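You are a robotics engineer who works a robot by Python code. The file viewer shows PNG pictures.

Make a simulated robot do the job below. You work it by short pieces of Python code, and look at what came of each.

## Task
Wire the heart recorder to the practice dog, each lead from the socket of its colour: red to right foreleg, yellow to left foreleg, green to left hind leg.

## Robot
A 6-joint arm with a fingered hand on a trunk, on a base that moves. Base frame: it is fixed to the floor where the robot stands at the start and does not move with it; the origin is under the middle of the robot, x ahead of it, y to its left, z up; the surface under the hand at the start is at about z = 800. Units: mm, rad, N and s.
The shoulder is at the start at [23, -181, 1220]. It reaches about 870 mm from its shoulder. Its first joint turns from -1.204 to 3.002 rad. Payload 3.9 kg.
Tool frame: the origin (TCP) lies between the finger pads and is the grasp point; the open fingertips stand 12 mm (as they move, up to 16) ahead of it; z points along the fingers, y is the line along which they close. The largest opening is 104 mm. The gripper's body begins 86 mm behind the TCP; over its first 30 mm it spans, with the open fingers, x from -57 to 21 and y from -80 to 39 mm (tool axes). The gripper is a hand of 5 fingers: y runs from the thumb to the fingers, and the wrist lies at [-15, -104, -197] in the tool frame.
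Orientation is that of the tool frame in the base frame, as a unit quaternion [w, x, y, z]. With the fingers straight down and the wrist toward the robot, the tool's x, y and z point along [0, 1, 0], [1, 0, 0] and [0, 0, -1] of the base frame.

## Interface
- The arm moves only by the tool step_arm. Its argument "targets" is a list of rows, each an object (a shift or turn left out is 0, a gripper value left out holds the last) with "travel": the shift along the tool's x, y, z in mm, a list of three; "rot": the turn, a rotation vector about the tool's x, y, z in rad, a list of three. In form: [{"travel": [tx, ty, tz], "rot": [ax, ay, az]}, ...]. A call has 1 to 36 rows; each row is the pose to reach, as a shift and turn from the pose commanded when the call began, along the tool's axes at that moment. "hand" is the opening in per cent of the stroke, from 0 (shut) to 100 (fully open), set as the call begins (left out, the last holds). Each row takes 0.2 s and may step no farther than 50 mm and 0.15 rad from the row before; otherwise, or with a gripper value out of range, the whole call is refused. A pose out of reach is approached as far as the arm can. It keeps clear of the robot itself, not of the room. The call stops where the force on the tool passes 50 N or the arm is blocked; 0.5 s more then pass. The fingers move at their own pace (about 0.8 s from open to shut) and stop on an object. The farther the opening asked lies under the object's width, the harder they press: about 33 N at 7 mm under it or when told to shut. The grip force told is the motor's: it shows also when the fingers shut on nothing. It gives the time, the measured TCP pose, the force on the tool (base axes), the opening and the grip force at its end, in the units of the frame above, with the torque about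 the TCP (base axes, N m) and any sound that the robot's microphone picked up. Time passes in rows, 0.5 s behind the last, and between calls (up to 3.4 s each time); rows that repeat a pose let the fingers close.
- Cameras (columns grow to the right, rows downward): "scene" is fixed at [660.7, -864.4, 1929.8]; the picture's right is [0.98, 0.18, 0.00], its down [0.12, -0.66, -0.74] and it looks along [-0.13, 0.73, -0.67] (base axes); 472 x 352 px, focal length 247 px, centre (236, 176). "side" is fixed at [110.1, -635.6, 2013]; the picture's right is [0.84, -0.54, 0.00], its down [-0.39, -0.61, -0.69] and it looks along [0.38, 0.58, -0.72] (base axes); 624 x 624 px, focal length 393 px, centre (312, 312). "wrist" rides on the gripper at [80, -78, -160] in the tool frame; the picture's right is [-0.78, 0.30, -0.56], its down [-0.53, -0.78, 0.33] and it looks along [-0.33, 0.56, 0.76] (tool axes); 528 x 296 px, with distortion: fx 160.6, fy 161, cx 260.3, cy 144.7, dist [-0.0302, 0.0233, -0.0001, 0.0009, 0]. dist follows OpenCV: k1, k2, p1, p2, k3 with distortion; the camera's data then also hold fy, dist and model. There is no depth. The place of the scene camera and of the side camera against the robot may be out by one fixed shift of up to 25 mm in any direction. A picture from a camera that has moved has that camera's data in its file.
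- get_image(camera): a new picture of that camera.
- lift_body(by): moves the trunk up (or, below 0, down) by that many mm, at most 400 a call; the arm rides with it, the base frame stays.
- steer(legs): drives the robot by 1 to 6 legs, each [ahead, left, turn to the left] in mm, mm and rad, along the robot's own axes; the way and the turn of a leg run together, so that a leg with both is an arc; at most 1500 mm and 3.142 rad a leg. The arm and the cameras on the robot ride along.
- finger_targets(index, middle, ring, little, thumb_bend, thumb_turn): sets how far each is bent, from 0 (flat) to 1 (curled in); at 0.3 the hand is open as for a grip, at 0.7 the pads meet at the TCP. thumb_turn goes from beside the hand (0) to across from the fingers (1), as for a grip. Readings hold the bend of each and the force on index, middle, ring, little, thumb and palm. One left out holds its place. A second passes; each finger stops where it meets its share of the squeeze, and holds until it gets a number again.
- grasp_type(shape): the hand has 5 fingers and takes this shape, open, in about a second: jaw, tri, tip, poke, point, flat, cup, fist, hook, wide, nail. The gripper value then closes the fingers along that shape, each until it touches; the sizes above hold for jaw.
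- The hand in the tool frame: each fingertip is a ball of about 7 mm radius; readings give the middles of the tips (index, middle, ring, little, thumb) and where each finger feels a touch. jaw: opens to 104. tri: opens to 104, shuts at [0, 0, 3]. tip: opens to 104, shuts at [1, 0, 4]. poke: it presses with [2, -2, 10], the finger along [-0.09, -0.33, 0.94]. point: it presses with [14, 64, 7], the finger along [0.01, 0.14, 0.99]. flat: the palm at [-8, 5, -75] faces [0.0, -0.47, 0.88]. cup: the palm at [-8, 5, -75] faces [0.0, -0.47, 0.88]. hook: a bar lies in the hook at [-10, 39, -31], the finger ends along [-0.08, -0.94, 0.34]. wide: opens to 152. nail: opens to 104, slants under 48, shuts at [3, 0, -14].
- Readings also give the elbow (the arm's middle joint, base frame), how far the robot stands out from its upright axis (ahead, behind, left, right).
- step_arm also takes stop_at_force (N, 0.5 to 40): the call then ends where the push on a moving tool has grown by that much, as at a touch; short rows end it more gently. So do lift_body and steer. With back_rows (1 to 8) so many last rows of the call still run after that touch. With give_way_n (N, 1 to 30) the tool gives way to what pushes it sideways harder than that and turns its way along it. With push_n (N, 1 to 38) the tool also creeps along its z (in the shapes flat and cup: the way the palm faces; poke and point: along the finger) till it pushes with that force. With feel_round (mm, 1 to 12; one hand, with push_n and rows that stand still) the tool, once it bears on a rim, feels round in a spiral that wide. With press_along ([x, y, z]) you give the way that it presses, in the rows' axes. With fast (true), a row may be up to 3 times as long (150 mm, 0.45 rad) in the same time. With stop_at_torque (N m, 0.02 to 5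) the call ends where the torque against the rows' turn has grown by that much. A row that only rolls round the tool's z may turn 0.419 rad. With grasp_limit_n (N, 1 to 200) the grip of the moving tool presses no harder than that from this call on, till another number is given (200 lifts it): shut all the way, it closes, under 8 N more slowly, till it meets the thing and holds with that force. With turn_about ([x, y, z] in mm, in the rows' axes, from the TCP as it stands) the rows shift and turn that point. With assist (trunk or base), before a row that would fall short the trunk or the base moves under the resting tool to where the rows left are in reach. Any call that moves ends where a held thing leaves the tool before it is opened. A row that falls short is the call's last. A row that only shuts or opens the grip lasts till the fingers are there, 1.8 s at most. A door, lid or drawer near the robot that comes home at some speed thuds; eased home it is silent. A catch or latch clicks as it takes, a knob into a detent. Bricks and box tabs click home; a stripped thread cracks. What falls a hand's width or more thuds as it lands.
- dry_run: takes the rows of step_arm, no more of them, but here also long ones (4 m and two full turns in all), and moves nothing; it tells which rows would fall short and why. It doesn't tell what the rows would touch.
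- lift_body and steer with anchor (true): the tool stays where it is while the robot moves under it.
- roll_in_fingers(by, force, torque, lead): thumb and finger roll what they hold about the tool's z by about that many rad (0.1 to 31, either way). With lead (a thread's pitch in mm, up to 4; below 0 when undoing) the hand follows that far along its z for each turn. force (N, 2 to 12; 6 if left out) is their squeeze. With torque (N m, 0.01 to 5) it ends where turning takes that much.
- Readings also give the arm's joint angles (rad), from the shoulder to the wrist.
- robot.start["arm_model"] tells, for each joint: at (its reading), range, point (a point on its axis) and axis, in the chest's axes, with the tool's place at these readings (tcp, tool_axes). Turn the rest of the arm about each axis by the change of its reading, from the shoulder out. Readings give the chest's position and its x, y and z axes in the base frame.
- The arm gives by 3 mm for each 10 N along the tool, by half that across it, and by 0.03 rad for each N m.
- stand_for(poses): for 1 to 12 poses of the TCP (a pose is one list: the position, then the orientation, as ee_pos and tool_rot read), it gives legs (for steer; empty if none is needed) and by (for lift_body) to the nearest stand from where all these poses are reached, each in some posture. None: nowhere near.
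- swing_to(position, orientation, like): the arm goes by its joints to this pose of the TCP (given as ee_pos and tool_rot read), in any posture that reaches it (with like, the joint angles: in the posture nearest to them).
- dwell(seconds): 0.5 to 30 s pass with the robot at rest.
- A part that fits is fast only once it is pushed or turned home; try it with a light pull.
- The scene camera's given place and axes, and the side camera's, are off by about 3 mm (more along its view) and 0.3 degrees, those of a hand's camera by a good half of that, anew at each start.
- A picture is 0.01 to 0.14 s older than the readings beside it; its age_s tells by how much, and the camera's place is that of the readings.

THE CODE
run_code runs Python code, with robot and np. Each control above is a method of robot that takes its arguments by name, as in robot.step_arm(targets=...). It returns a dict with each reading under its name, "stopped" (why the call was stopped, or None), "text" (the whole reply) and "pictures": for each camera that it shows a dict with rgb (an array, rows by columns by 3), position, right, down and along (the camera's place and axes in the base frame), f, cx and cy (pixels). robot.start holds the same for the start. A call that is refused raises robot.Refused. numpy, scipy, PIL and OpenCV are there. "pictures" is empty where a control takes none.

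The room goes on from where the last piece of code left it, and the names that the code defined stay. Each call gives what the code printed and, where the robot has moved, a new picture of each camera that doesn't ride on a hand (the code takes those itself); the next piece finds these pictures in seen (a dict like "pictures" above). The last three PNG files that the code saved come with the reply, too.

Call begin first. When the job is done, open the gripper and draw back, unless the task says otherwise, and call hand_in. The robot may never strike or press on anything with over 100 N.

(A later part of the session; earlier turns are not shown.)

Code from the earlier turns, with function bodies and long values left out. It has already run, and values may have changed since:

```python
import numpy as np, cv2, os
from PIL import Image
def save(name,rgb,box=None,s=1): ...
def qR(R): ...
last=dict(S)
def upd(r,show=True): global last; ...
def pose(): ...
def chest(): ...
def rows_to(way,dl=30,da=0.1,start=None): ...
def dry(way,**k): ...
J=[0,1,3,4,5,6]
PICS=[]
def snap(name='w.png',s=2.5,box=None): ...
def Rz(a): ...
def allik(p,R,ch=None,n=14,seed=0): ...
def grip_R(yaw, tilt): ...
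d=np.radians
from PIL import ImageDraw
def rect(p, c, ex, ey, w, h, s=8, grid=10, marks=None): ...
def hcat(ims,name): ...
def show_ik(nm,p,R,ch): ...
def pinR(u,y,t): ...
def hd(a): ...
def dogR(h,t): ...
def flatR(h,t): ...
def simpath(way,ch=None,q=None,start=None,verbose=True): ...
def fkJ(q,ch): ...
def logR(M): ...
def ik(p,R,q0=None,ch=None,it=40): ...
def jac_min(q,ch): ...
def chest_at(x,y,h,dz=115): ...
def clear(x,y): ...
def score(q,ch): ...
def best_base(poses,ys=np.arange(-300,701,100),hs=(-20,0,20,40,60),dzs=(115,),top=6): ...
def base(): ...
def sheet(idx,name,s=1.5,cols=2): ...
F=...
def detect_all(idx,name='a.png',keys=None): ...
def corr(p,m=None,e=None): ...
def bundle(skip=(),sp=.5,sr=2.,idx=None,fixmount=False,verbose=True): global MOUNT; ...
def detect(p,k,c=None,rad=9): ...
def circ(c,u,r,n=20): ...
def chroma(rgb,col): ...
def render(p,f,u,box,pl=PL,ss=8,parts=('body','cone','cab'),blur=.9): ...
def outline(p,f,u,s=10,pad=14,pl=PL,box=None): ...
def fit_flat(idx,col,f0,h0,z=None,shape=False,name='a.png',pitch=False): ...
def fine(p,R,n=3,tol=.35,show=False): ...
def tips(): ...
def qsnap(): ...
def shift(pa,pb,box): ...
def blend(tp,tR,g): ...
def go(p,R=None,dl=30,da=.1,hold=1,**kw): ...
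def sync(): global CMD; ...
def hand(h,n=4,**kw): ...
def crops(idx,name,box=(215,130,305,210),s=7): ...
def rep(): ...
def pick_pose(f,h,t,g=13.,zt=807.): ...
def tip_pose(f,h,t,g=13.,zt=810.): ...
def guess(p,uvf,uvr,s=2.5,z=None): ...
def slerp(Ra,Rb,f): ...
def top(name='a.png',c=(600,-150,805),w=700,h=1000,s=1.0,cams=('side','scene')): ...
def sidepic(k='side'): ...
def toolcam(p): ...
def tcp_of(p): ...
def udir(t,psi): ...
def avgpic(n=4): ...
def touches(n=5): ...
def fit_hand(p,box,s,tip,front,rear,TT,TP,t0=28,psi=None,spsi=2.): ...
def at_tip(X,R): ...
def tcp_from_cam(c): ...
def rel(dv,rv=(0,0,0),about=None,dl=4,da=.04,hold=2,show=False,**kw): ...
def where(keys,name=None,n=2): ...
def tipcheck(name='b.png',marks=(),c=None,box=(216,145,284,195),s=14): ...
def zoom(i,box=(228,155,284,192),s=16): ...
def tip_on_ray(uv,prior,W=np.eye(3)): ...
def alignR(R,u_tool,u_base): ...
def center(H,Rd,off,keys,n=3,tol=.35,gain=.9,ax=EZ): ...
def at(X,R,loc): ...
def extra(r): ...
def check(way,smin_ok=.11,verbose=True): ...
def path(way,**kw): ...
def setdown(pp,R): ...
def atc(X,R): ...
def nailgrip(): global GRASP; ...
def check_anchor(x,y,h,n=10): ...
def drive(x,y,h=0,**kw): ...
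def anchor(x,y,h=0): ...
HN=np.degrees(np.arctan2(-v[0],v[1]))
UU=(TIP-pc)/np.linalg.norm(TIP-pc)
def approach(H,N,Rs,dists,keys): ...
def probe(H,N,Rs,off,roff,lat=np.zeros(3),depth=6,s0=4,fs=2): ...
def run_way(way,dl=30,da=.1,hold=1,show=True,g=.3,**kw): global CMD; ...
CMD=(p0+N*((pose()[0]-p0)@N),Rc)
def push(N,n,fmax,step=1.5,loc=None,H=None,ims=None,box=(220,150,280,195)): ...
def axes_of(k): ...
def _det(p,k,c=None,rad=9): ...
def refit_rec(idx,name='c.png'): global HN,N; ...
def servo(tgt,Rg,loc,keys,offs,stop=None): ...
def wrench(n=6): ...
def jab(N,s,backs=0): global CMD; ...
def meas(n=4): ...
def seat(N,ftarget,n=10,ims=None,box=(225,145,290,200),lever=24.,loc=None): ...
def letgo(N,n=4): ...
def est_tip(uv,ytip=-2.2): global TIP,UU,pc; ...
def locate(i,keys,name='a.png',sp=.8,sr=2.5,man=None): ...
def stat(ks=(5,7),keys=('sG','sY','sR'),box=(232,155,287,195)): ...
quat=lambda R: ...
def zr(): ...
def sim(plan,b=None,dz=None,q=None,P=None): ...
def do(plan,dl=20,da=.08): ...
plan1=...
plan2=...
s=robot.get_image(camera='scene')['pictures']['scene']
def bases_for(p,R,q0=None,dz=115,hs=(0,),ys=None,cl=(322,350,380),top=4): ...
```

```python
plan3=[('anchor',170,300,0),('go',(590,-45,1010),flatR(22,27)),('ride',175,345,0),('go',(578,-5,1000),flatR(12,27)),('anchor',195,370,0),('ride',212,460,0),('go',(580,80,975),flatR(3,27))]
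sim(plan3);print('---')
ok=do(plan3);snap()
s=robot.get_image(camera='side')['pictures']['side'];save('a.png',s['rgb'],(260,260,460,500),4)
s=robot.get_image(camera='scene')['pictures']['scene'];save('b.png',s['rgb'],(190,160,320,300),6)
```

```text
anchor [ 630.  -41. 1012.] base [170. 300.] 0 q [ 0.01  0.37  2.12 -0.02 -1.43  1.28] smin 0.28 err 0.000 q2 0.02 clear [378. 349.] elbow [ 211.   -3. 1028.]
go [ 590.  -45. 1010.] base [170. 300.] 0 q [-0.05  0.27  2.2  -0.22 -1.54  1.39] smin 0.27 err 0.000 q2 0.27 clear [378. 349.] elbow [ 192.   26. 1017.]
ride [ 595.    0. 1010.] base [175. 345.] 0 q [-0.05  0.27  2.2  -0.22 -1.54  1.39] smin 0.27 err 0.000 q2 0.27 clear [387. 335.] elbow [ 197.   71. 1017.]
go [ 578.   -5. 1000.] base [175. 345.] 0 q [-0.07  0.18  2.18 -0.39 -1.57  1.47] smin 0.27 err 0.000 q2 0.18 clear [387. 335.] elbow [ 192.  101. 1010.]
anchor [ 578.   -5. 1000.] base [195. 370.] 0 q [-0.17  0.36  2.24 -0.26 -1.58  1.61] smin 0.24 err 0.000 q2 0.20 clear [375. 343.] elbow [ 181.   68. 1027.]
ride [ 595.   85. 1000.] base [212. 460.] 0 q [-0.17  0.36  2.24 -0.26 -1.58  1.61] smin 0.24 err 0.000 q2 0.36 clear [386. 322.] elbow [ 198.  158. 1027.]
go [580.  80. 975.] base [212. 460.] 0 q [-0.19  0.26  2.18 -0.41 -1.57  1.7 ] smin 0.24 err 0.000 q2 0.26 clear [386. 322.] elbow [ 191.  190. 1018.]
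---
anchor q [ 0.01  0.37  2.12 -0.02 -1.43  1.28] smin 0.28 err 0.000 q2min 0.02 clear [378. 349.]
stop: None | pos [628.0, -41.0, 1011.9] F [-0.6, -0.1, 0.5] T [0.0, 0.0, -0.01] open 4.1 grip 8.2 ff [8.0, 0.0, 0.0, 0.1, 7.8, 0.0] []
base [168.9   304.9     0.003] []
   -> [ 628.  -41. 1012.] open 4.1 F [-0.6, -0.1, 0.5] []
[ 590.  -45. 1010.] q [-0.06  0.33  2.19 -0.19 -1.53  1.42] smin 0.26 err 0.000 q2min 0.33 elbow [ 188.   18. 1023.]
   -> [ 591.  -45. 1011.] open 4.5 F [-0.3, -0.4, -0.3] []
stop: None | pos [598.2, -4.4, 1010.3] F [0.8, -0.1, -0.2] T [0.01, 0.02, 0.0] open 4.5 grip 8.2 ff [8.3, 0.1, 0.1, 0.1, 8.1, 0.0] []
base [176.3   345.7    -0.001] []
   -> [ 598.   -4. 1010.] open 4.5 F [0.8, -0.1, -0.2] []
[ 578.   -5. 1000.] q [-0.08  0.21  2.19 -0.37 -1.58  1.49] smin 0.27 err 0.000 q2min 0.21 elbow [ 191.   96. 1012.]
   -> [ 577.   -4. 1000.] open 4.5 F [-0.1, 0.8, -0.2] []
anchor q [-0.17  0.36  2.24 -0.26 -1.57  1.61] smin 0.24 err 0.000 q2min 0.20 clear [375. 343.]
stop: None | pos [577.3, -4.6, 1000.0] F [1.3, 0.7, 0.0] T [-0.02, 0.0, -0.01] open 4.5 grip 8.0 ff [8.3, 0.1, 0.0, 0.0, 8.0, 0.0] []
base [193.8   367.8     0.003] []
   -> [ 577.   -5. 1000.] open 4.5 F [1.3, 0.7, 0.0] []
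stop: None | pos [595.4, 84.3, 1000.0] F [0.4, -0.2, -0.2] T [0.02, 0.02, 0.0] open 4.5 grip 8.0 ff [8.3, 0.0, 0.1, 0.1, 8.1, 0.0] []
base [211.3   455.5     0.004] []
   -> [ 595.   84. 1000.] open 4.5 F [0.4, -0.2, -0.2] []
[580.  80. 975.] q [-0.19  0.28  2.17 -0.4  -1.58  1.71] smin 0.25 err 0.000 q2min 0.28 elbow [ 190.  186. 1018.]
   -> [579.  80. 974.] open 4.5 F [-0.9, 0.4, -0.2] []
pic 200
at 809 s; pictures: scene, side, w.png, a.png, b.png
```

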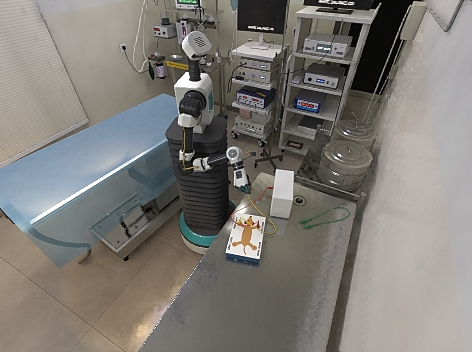

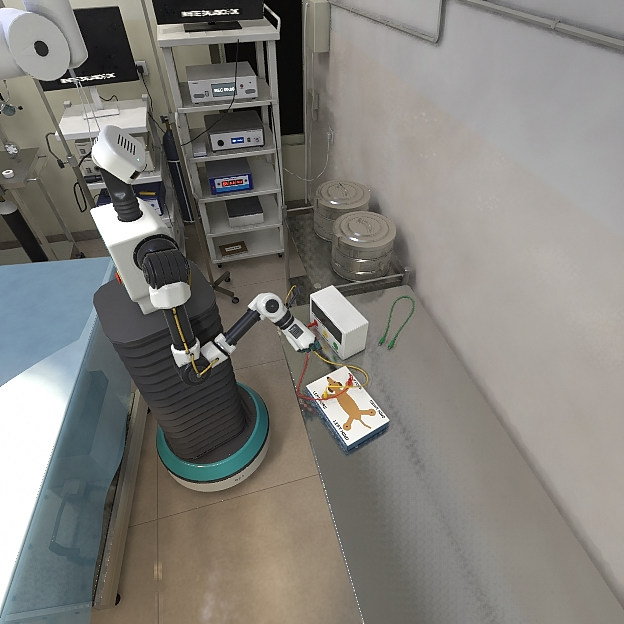

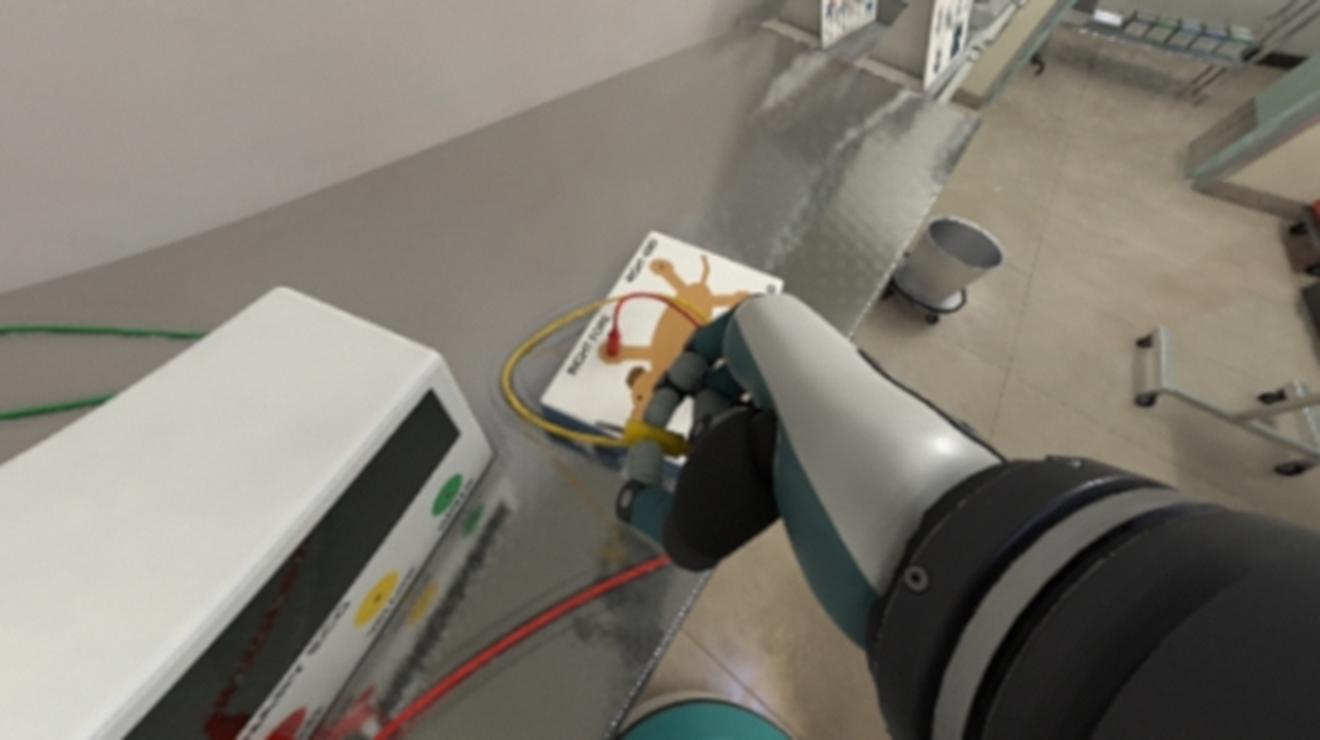

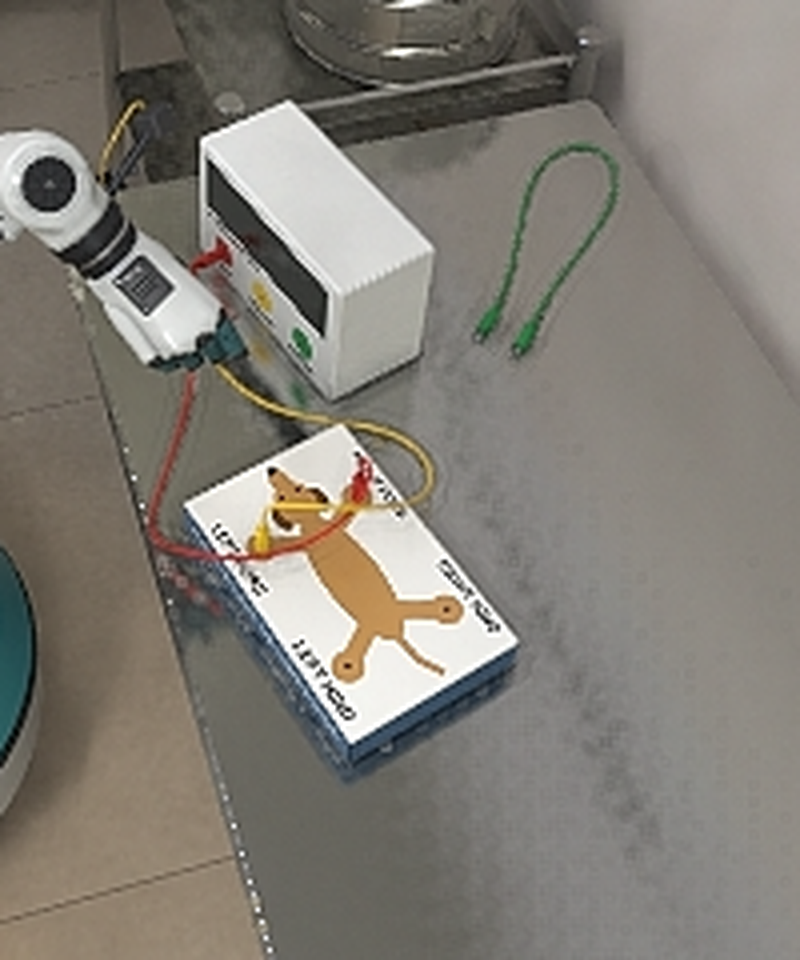

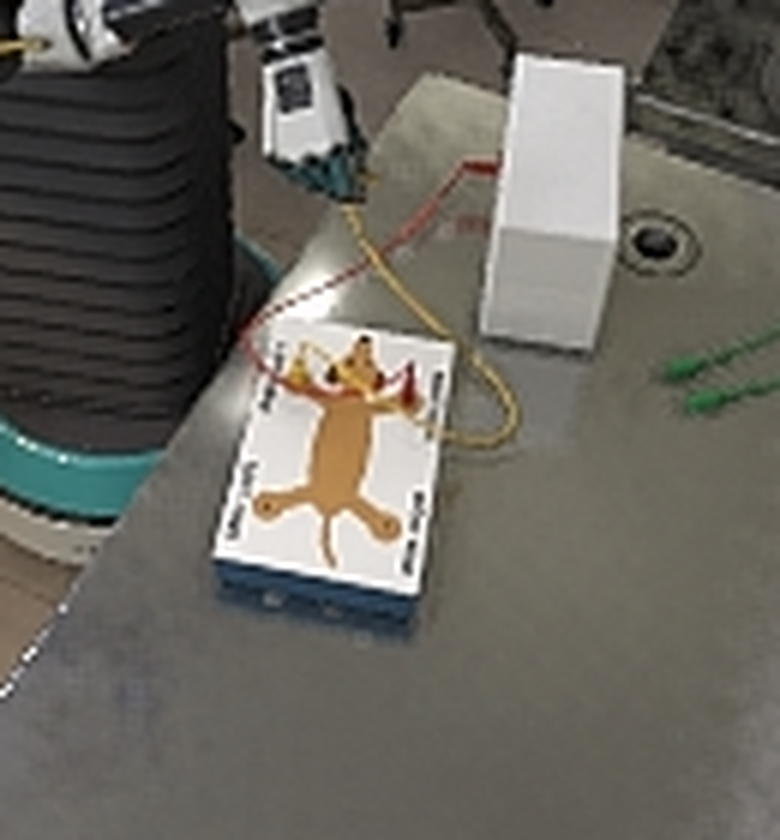

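```python
plan4=[('anchor',235,470,0),('ride',250,560,0),('go',(585,180,910),flatR(0,27)),('anchor',300,592,0),('go',(600,188,865),flatR(-1,26))]
sim(plan4+[('go',(670,192,830),flatR(-1,26))]);print('---')
ok=do(plan4)
H=F['sY'];N=hd(HN)
a,B,c=where(['sG','sY'],n=3);save('w.png',PICS[-1]['rgb'],None,2.5);zoom(len(PICS)-1).save('a.png');rep()
```

```text
anchor [580.  80. 975.] base [235. 470.] 0 q [-0.29  0.36  2.24 -0.35 -1.57  1.79] smin 0.24 err 0.000 q2 0.25 clear [368. 339.] elbow [ 184.  170. 1032.]
ride [595. 170. 975.] base [250. 560.] 0 q [-0.29  0.36  2.24 -0.35 -1.57  1.79] smin 0.24 err 0.000 q2 0.36 clear [381. 315.] elbow [ 199.  260. 1032.]
go [585. 180. 910.] base [250. 560.] 0 q [-0.34  0.21  2.07 -0.5  -1.38  1.85] smin 0.25 err 0.000 q2 0.21 clear [381. 315.] elbow [ 180.  307. 1021.]
anchor [585. 180. 910.] base [300. 592.] 0 q [-0.57  0.45  2.17 -0.38 -1.35  2.07] smin 0.26 err 0.000 q2 0.23 clear [343. 348.] elbow [ 174.  265. 1069.]
go [600. 188. 865.] base [300. 592.] 0 q [-0.46  0.3   1.99 -0.47 -1.26  2.01] smin 0.27 err 0.000 q2 0.30 clear [343. 348.] elbow [ 194.  311. 1041.]
go [670. 192. 830.] base [300. 592.] 0 q [-0.22  0.2   1.71 -0.53 -1.18  1.95] smin 0.38 err 0.000 q2 0.20 clear [343. 348.] elbow [ 267.  342. 1014.]
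---
anchor q [-0.29  0.36  2.24 -0.35 -1.57  1.79] smin 0.24 err 0.000 q2min 0.25 clear [368. 339.]
stop: None | pos [577.4, 80.5, 975.3] F [-0.6, -0.4, -0.4] T [0.04, -0.02, 0.02] open 4.4 grip 8.2 ff [7.7, 0.1, 0.0, 0.0, 7.4, 0.0] []
base [232.1   473.4     0.003] []
   -> [577.  80. 975.] open 4.4 F [-0.6, -0.4, -0.4] []
stop: None | pos [596.1, 167.6, 974.0] F [-0.2, -0.2, -0.2] T [0.0, 0.0, -0.03] open 4.4 grip 8.6 ff [7.7, 0.0, 0.0, 0.0, 7.5, 0.2] []
base [249.5   560.2     0.008] []
   -> [596. 168. 974.] open 4.4 F [-0.2, -0.2, -0.2] []
[585. 180. 910.] q [-0.35  0.24  2.08 -0.48 -1.39  1.87] smin 0.26 err 0.000 q2min 0.24 elbow [ 179.  301. 1025.]
   -> [584. 180. 911.] open 4.4 F [-0.8, 0.6, 0.0] []
anchor q [-0.57  0.45  2.17 -0.39 -1.35  2.07] smin 0.26 err 0.000 q2min 0.24 clear [343. 348.]
stop: None | pos [582.3, 179.2, 910.0] F [-0.5, -0.4, -0.3] T [-0.01, -0.01, -0.02] open 4.4 grip 7.9 ff [7.7, 0.0, 0.1, 0.0, 7.3, 0.1] []
base [302.2   592.5     0.004] []
   -> [582. 179. 910.] open 4.4 F [-0.5, -0.4, -0.3] []
[600. 188. 865.] q [-0.48  0.32  1.99 -0.47 -1.26  2.03] smin 0.29 err 0.000 q2min 0.32 elbow [ 194.  307. 1044.]
   -> [601. 191. 865.] open 4.4 F [0.6, 0.2, 0.2] []
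pose corr [-0.2 -1.1 -0.1  2.  -0.4  1. ] res {'sG': [0.2, -0.1], 'sY': [-0.2, -0.2]}
   z 864.7 Fz [0.6, 0.2, 0.2] ff [7.8, 0.0, 0.0, 0.1, 7.2, 0.1] tips [[4.0, 8.8, -13.2], [2.7, -13.4, -15.0]] tipz [878.3 879.3] touch [([2.5, 4.6, -12.0], 876.6), ([3.2, -8.3, -11.9], 876.8)]
at 817 s; pictures: scene, side, w.png, a.png
```

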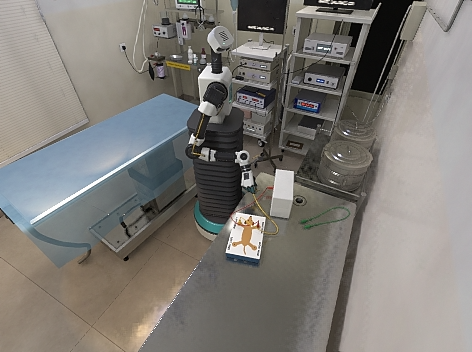

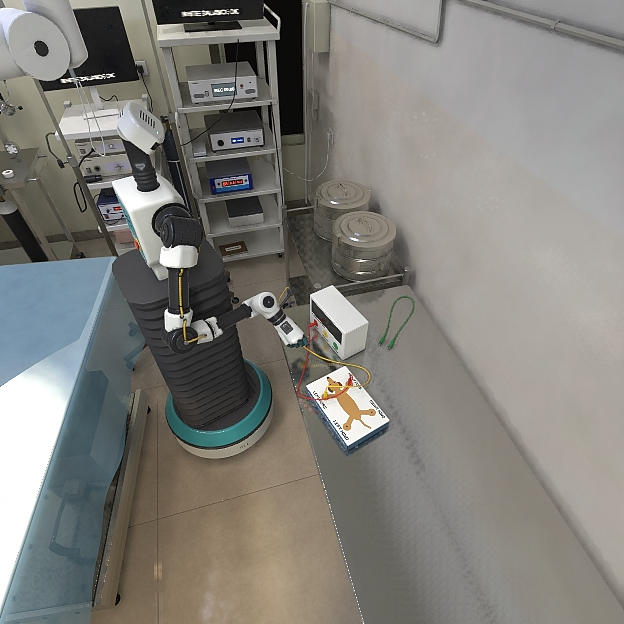

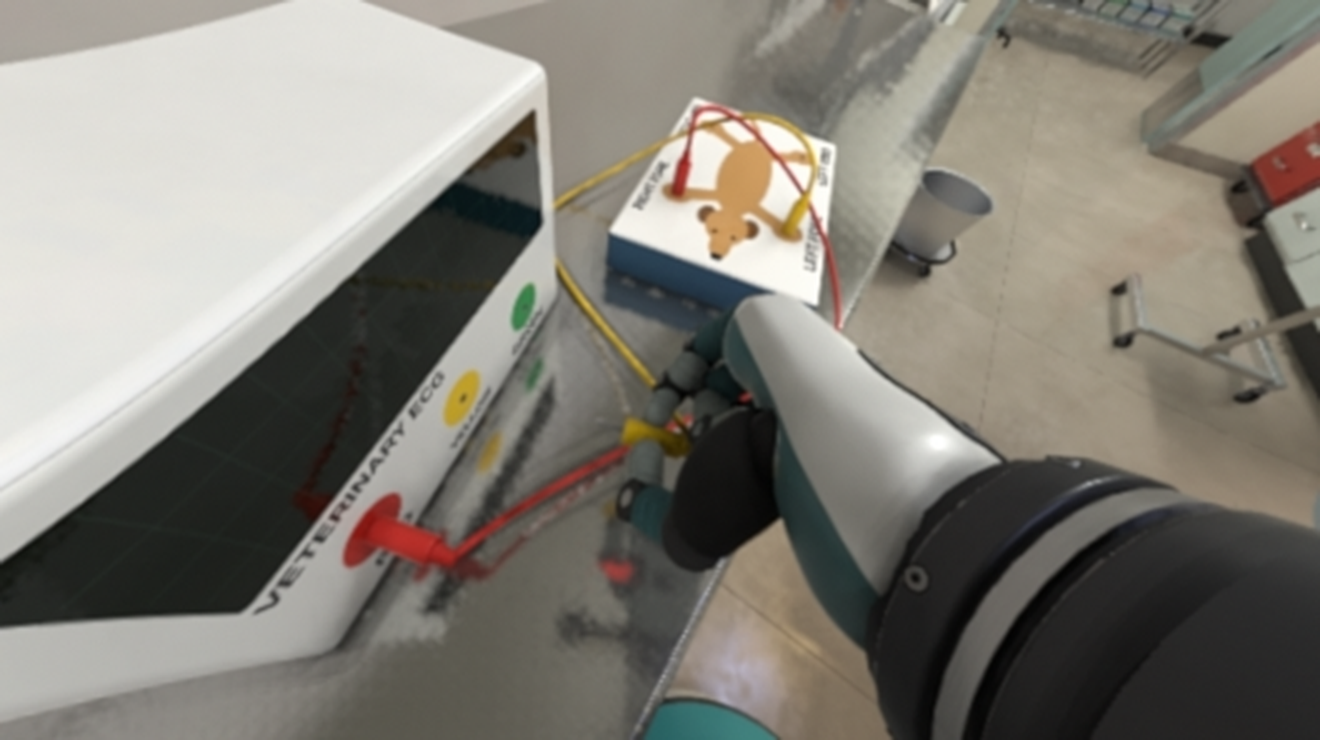

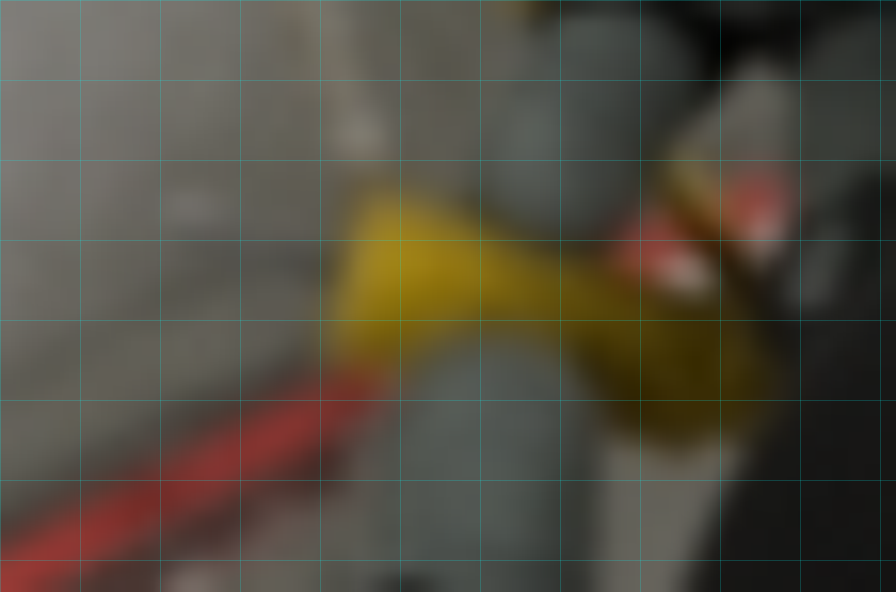

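```python
path([(np.array([632,192,846.]),flatR(HN,26))],dl=8,show=False,hold=2)
avgpic(8);i=len(PICS)-1
def zc(i,box=(228,155,284,192),s=16,lo=2,hi=98):
    a=np.asarray(PICS[i]['rgb'],float)[box[1]:box[3],box[0]:box[2]];l,h_=np.percentile(a,[lo,hi]);a=np.clip((a-l)/(h_-l),0,1)*255
    im=Image.fromarray(a.astype(np.uint8)).resize(((box[2]-box[0])*s,(box[3]-box[1])*s),Image.BICUBIC);dr=ImageDraw.Draw(im,'RGBA')
    for x in range(0,im.width,5*s):dr.line([(x,0),(x,im.height)],fill=(0,255,255,40))
    for y in range(0,im.height,5*s):dr.line([(0,y),(im.width,y)],fill=(0,255,255,40))
    return im
zc(i).save('a.png');save('w.png',PICS[-1]['rgb'],None,2.5)
est_tip((228+165/16,155+240/16));est_tip((228+165/16,155+200/16))
```

```text
[632. 192. 846.] q [-0.36  0.26  1.86 -0.5  -1.22  1.99] smin 0.39 err 0.000 q2min 0.26 elbow [ 227.  327. 1027.]
pinch [  3.2  -2.1 -12.8] tip [22.45 -2.2   6.63] len 27.3 t 45.2 psi -0.1 [[3.1, 3.9, -11.8], [3.1, -8.0, -12.0]] [[4.0, 8.8, -13.2], [2.7, -13.4, -15.0]]
pinch [  3.   -2.2 -12.9] tip [25.75 -2.2   0.6 ] len 26.5 t 30.6 psi 0.1 [[2.5, 3.9, -12.0], [2.9, -8.2, -12.1]] [[4.0, 8.8, -13.2], [2.7, -13.4, -15.0]]
at 821 s; pictures: scene, side, a.png, w.png
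```

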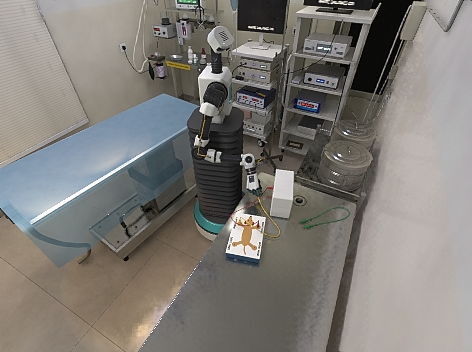

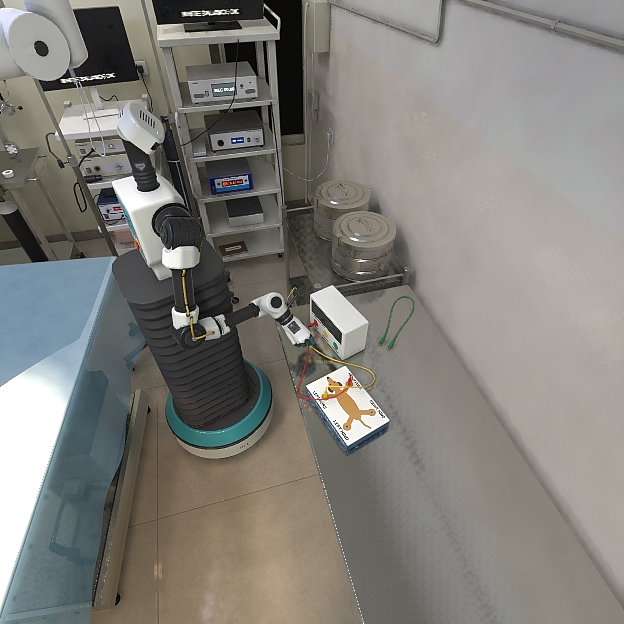

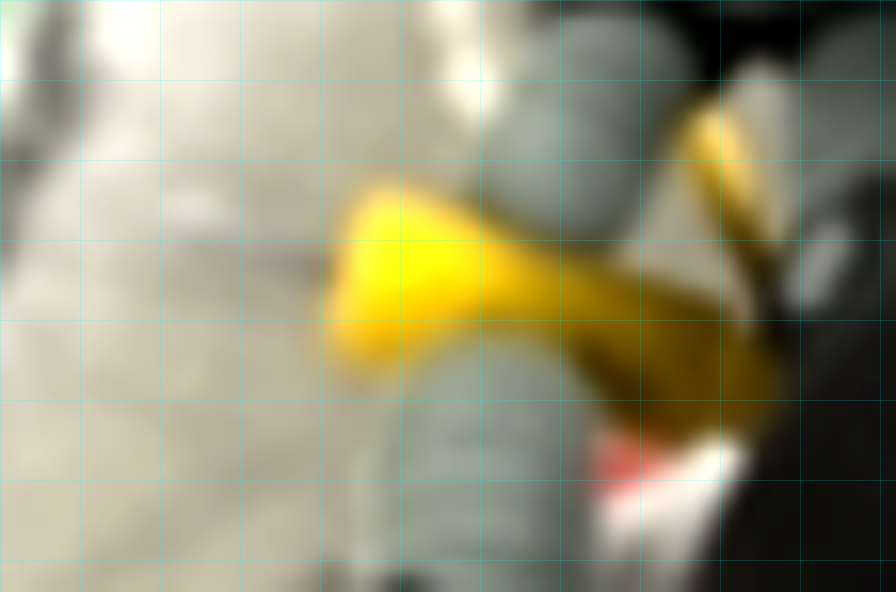

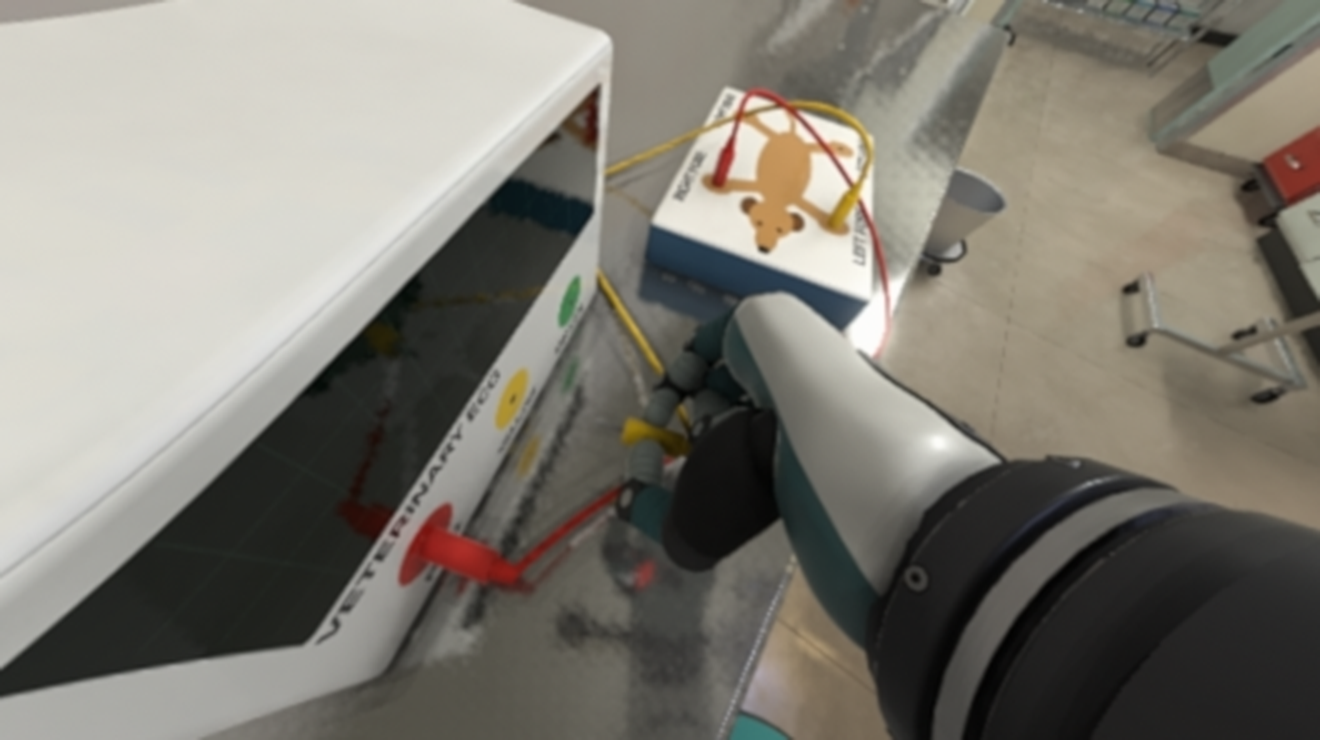

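```python
est_tip((228+165/16,155+210/16))
Rs=alignR(flatR(HN,26),UU,N)
off,roff,c=approach(H,N,Rs,[30,20,13,8],['sG','sY'])
avgpic(6);zc(len(PICS)-1).save('a.png');tipcheck('b.png',[H],c);print(meas(2))
```

```text
pinch [  3.3  -2.2 -13. ] tip [24.94 -2.2   2.07] len 26.4 t 34.8 psi 0.0 [[3.2, 3.9, -12.3], [3.2, -8.2, -12.2]] [[4.0, 8.8, -13.2], [2.7, -13.4, -15.0]]
pose corr [-0.6 -0.5  0.1  0.7 -1.2  0.1] res {'sG': [-0.3, 0.3], 'sY': [0.1, -0.5]}
  s 30 tip-hole [-27.96   0.51   0.63] off [2.03 0.01 0.63] rot [ 0.004  0.003 -0.004]
pose corr [-0.8 -0.2  0.   0.2 -1.4  0.3] res {'sG': [-0.0, 0.3], 'sY': [-0.2, -0.3]}
  s 20 tip-hole [-19.99   0.42   0.36] off [2.04 0.09 0.99] rot [-0.004 -0.002  0.005]
pose corr [-0.5 -0.5  0.2  0.6 -1.1  0.2] res {'sG': [-0.3, 0.4], 'sY': [0.0, -0.5]}
  s 13 tip-hole [-13.09  -0.29  -0.17] off [ 1.94 -0.46  0.64] rot [-0.003  0.     0.004]
pose corr [-0.4  0.2  0.1 -0.8 -0.6  0.4] res {'sG': [0.1, 0.5], 'sY': [-0.3, -0.4]}
  s 8 tip-hole [-8.11 -1.06 -1.53] off [ 1.89 -1.32 -0.77] rot [-0.002 -0.001 -0.005]
(array([ 0.07 ,  0.125, -0.405]), array([-12.212,   5.496, -13.995]), [])
at 829 s; pictures: scene, side, a.png, b.png
```

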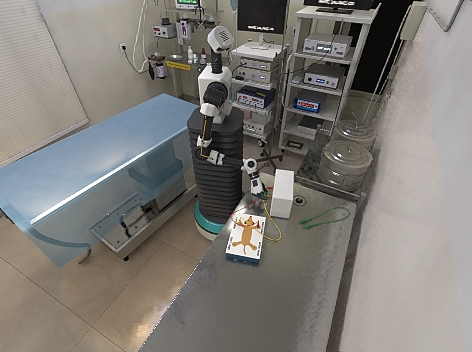

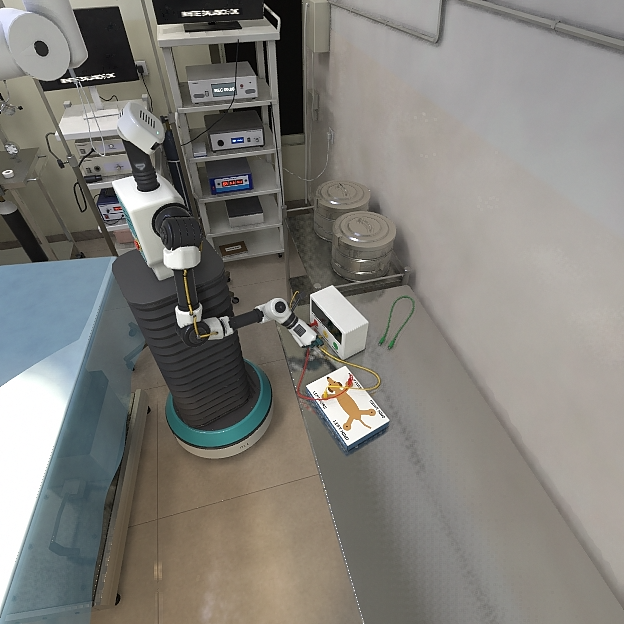

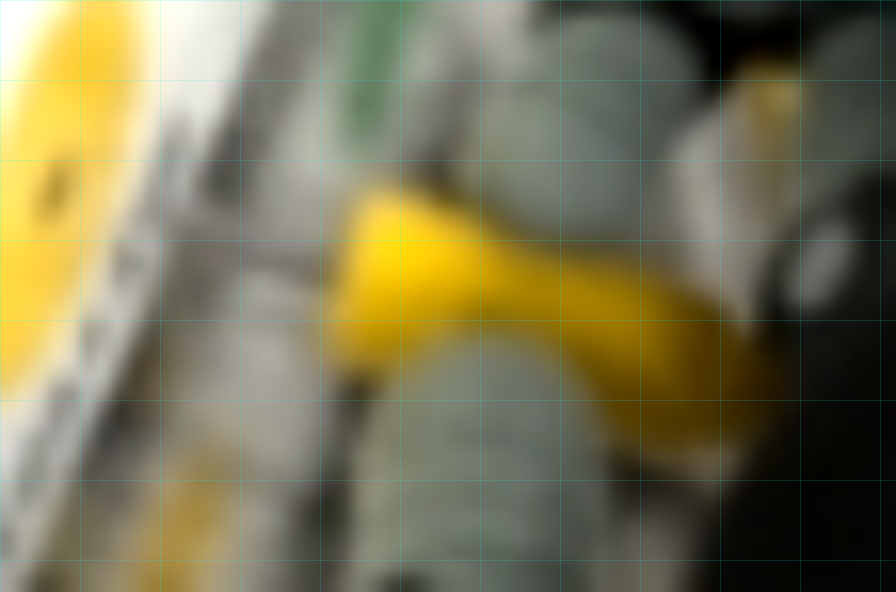

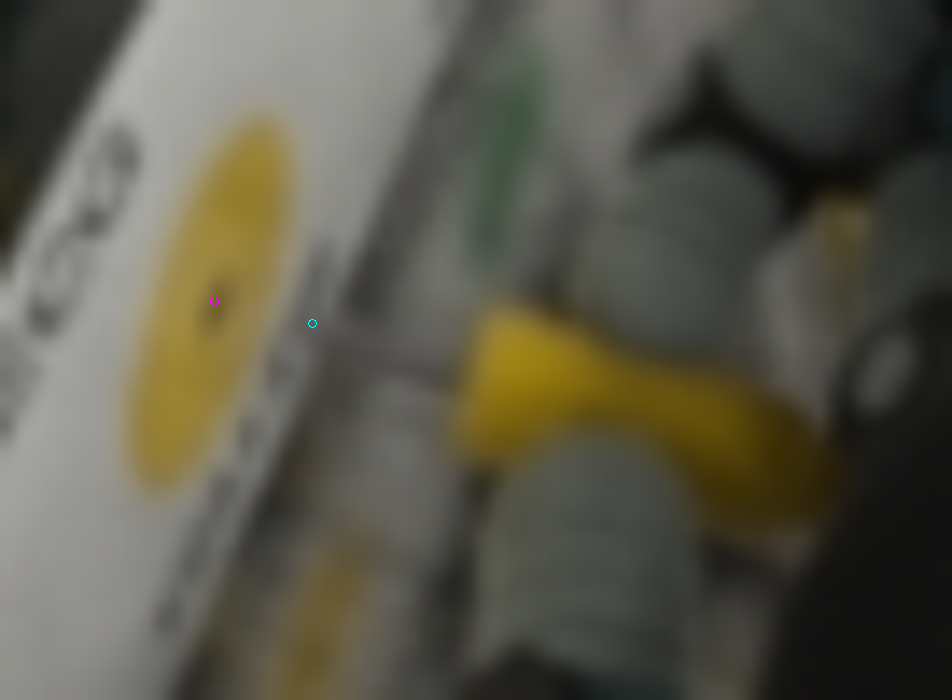

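```python
los=np.array([0,-.43,-.9])
dep=probe(H,N,Rs,off,roff,np.array([0,0,.5]));zc(len(PICS)-1).save('a.png')
```

```text
probe stopped in row 15: depth 2.3 tip-hole [2.4 0.8 1.1] F [-1.67, -1.08, -0.53] [8.4, 7.5] []
at 834 s; pictures: scene, side, a.png
```

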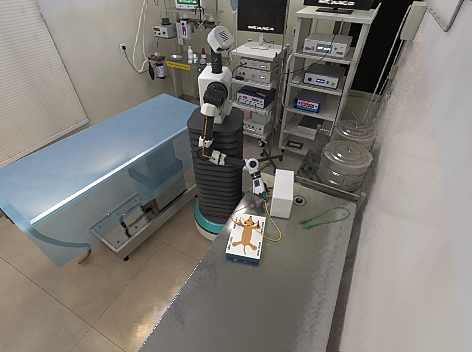

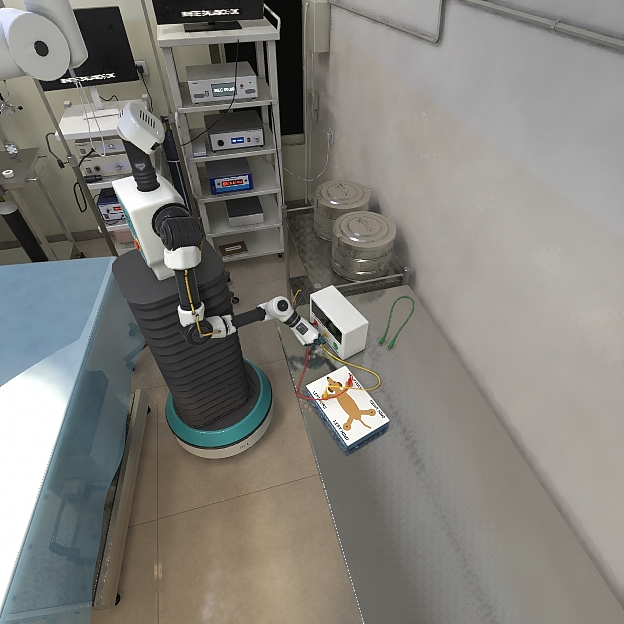

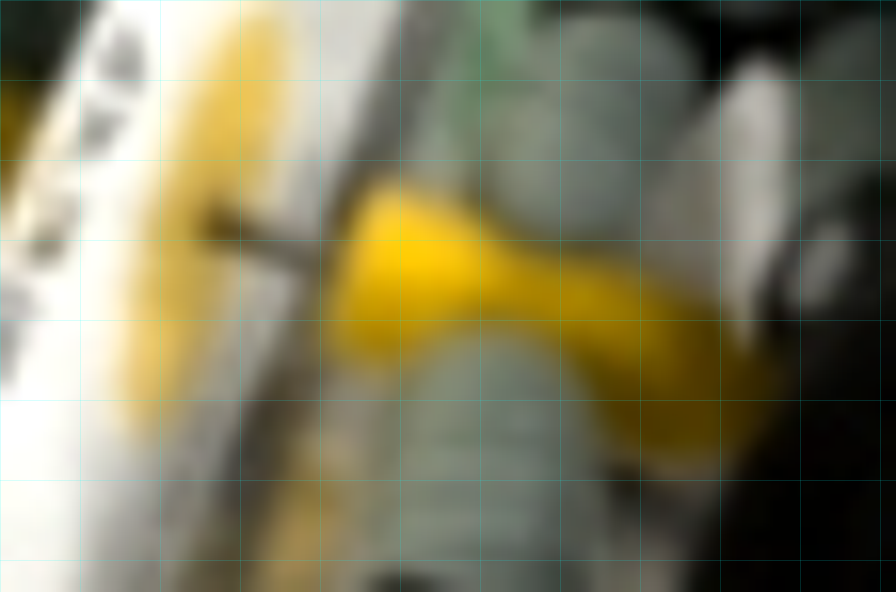

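```python
def pinch():
    TT,TP=touches();return TT.mean(0)*.8+TP.mean(0)*.2
def feed(n,fmax,keys,step=1.3,ims=None,kp=.5,kf=.25,down=0.):
    for k in range(n):
        a,B,c=where(keys,n=2);Fm,M,ex=meas(2);pcn=pinch();e=a+B@pcn-H;lat=e-N*(e@N)+np.array([0,0,down]);fa=-Fm@N;fl=Fm+N*fa
        print('  pinch-hole ax %.1f lat'%(e@N),lat.round(1),'push %.1f side'%fa,fl.round(1),'pc',pcn.round(1),last['finger forces'][::4],ex)
        if ims is not None: ims.append(zoom(len(PICS)-1,(232,158,280,190),7))
        if fa>fmax or ex:break
        r=rel(np.clip(-lat*kp+fl*kf,-.8,.8)+N*step,dl=.8,hold=2)
        if r['stopped'] or extra(r):print(r['stopped'],extra(r));break
ims=[];feed(7,5.5,['sG'],ims=ims);hcat(ims[-4:],'a.png')
```

```text
pose corr [-0.3  0.3  0.  -0.7 -0.6 -0.1] res {'sG': [-0.1, 0.1]}
  pinch-hole ax -23.5 lat [ 0.   1.4 -0.8] push 1.1 side [-0.  -0.6 -0.3] pc [  2.7  -2.5 -12.1] [8.2, 7.4] []
pose corr [-0.7 -0.3 -0.   0.6 -1.4 -0.2] res {'sG': [-0.3, -0.1]}
  pinch-hole ax -20.8 lat [ 0.   1.  -0.7] push 1.4 side [-0.  -0.3  0. ] pc [  3.5  -2.7 -11.1] [8.0, 7.7] []
pose corr [-1.2  0.6  0.1 -1.3 -2.2 -0.2] res {'sG': [-0.4, 0.3]}
  pinch-hole ax -21.0 lat [ 0.   1.8 -1.3] push 2.7 side [0.  2.4 0.2] pc [  2.8  -3.  -10.4] [14.8, 17.2] []
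pose corr [-1.2  0.7  0.1 -1.4 -2.2 -0.2] res {'sG': [-0.4, 0.3]}
  pinch-hole ax -20.9 lat [ 0.   1.2 -0.9] push 5.4 side [ 0.1  3.5 -0.5] pc [  2.6  -2.9 -10.4] [14.9, 18.3] []
pose corr [-0.4  0.2  0.  -0.5 -0.8 -0.1] res {'sG': [-0.2, 0.1]}
  pinch-hole ax -20.0 lat [ 0.   1.  -0.2] push 6.8 side [ 0.   1.8 -0.3] pc [  3.   -2.8 -11.2] [15.5, 17.7] []
at 851 s; pictures: scene, side, a.png
```

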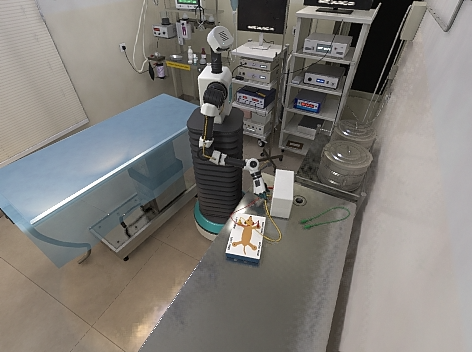

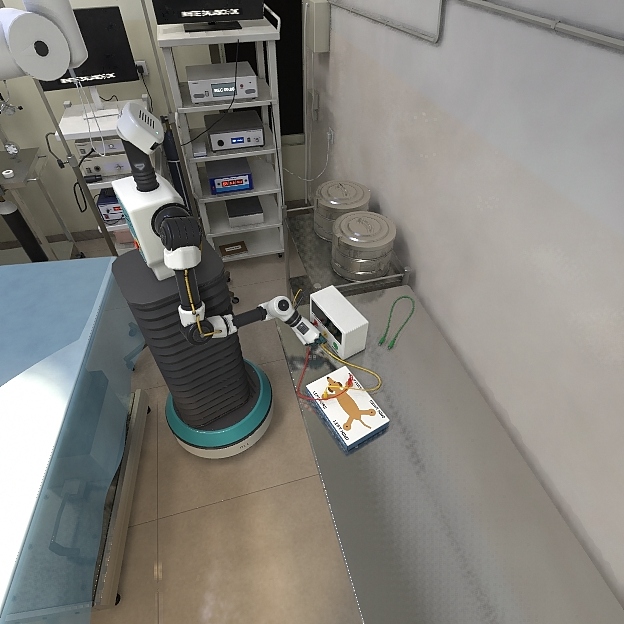

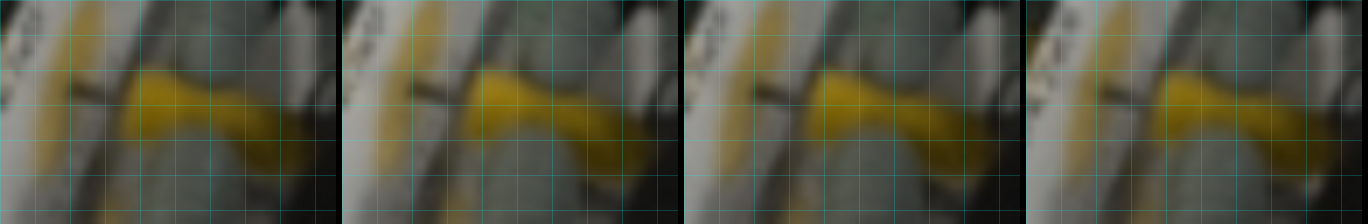

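```python
c=stat((6,8),keys=('sG',),box=(230,155,285,195));print(CMD[0],pose()[0])
```

```text
pose corr [-0.4  0.2  0.  -0.5 -0.8 -0.1] res {'sG': [-0.2, 0.1]}
pinch-hole [-19.33   2.07  -0.74] tip-hole [5.76 0.51 1.37] F [-6.18  2.53 -0.47] M [  5.   9. -21.] []
[686.569 188.755 831.319] [684.9 189.1 832.5]
at 853 s; pictures: scene, side, a.png
```

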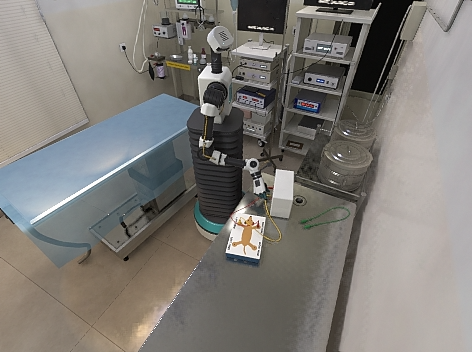

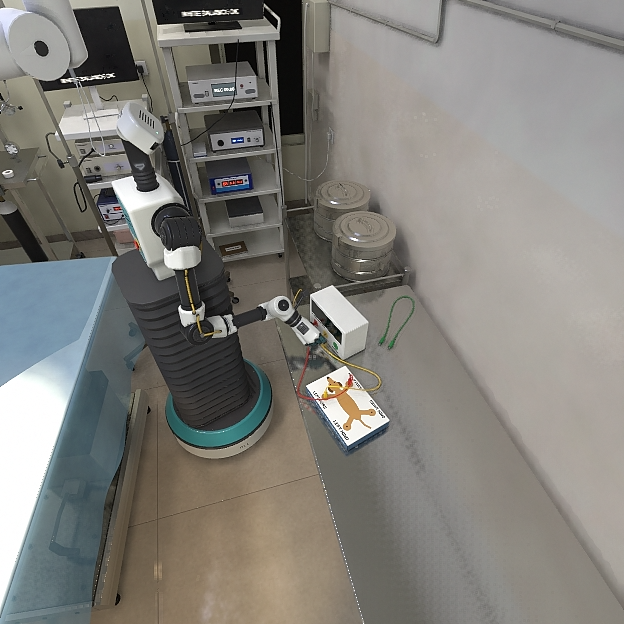

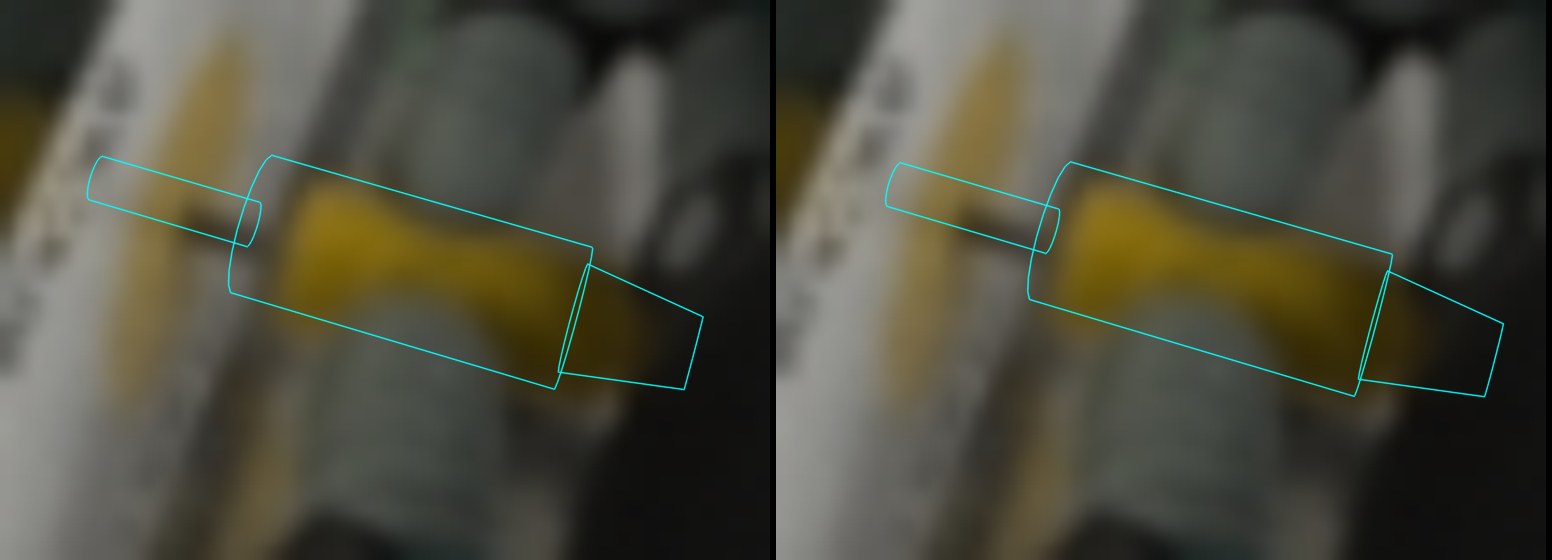

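```python
def step(dv,ims=None,rv=(0,0,0),about=None):
    r=rel(dv,rv,about,dl=1,hold=2);Fm,M,ex=meas(3);avgpic(1);a,B=pose();a2,B2=tcp_of(PICS[-1]);pcn=pinch()
    print('step',np.round(dv,1),'F',Fm.round(1),'M',M.round(0),'pinch-hole',((a+B@pcn+a2+B2@pcn)/2-H).round(1),'pc',pcn.round(1),last['finger forces'][::4],ex,extra(r))
    if ims is not None: ims.append(zoom(len(PICS)-1,(232,158,280,190),7))
    return Fm
ims=[]
for dv in ([0,.8,0],[0,.4,-.9],[0,0,-.9]): Fm=step(np.array(dv),ims)
hcat(ims,'a.png')
```

```text
step [0.  0.8 0. ] F [-3.4  1.4 -0.8] M [-8. 24.  7.] pinch-hole [-19.3   1.6   1.3] pc [  4.   -2.5 -11.4] [15.8, 16.9] [] []
step [ 0.   0.4 -0.9] F [-3.4  1.   0. ] M [ 5. 25. 11.] pinch-hole [-18.9   1.5   0.2] pc [  4.   -2.6 -11.2] [15.7, 17.0] [] []
step [ 0.   0.  -0.9] F [-3.7  2.2  1.4] M [-14.  16. -10.] pinch-hole [-18.9   1.5  -0. ] pc [  3.7  -2.5 -11.5] [16.5, 16.9] [] []
at 864 s; pictures: scene, side, a.png
```

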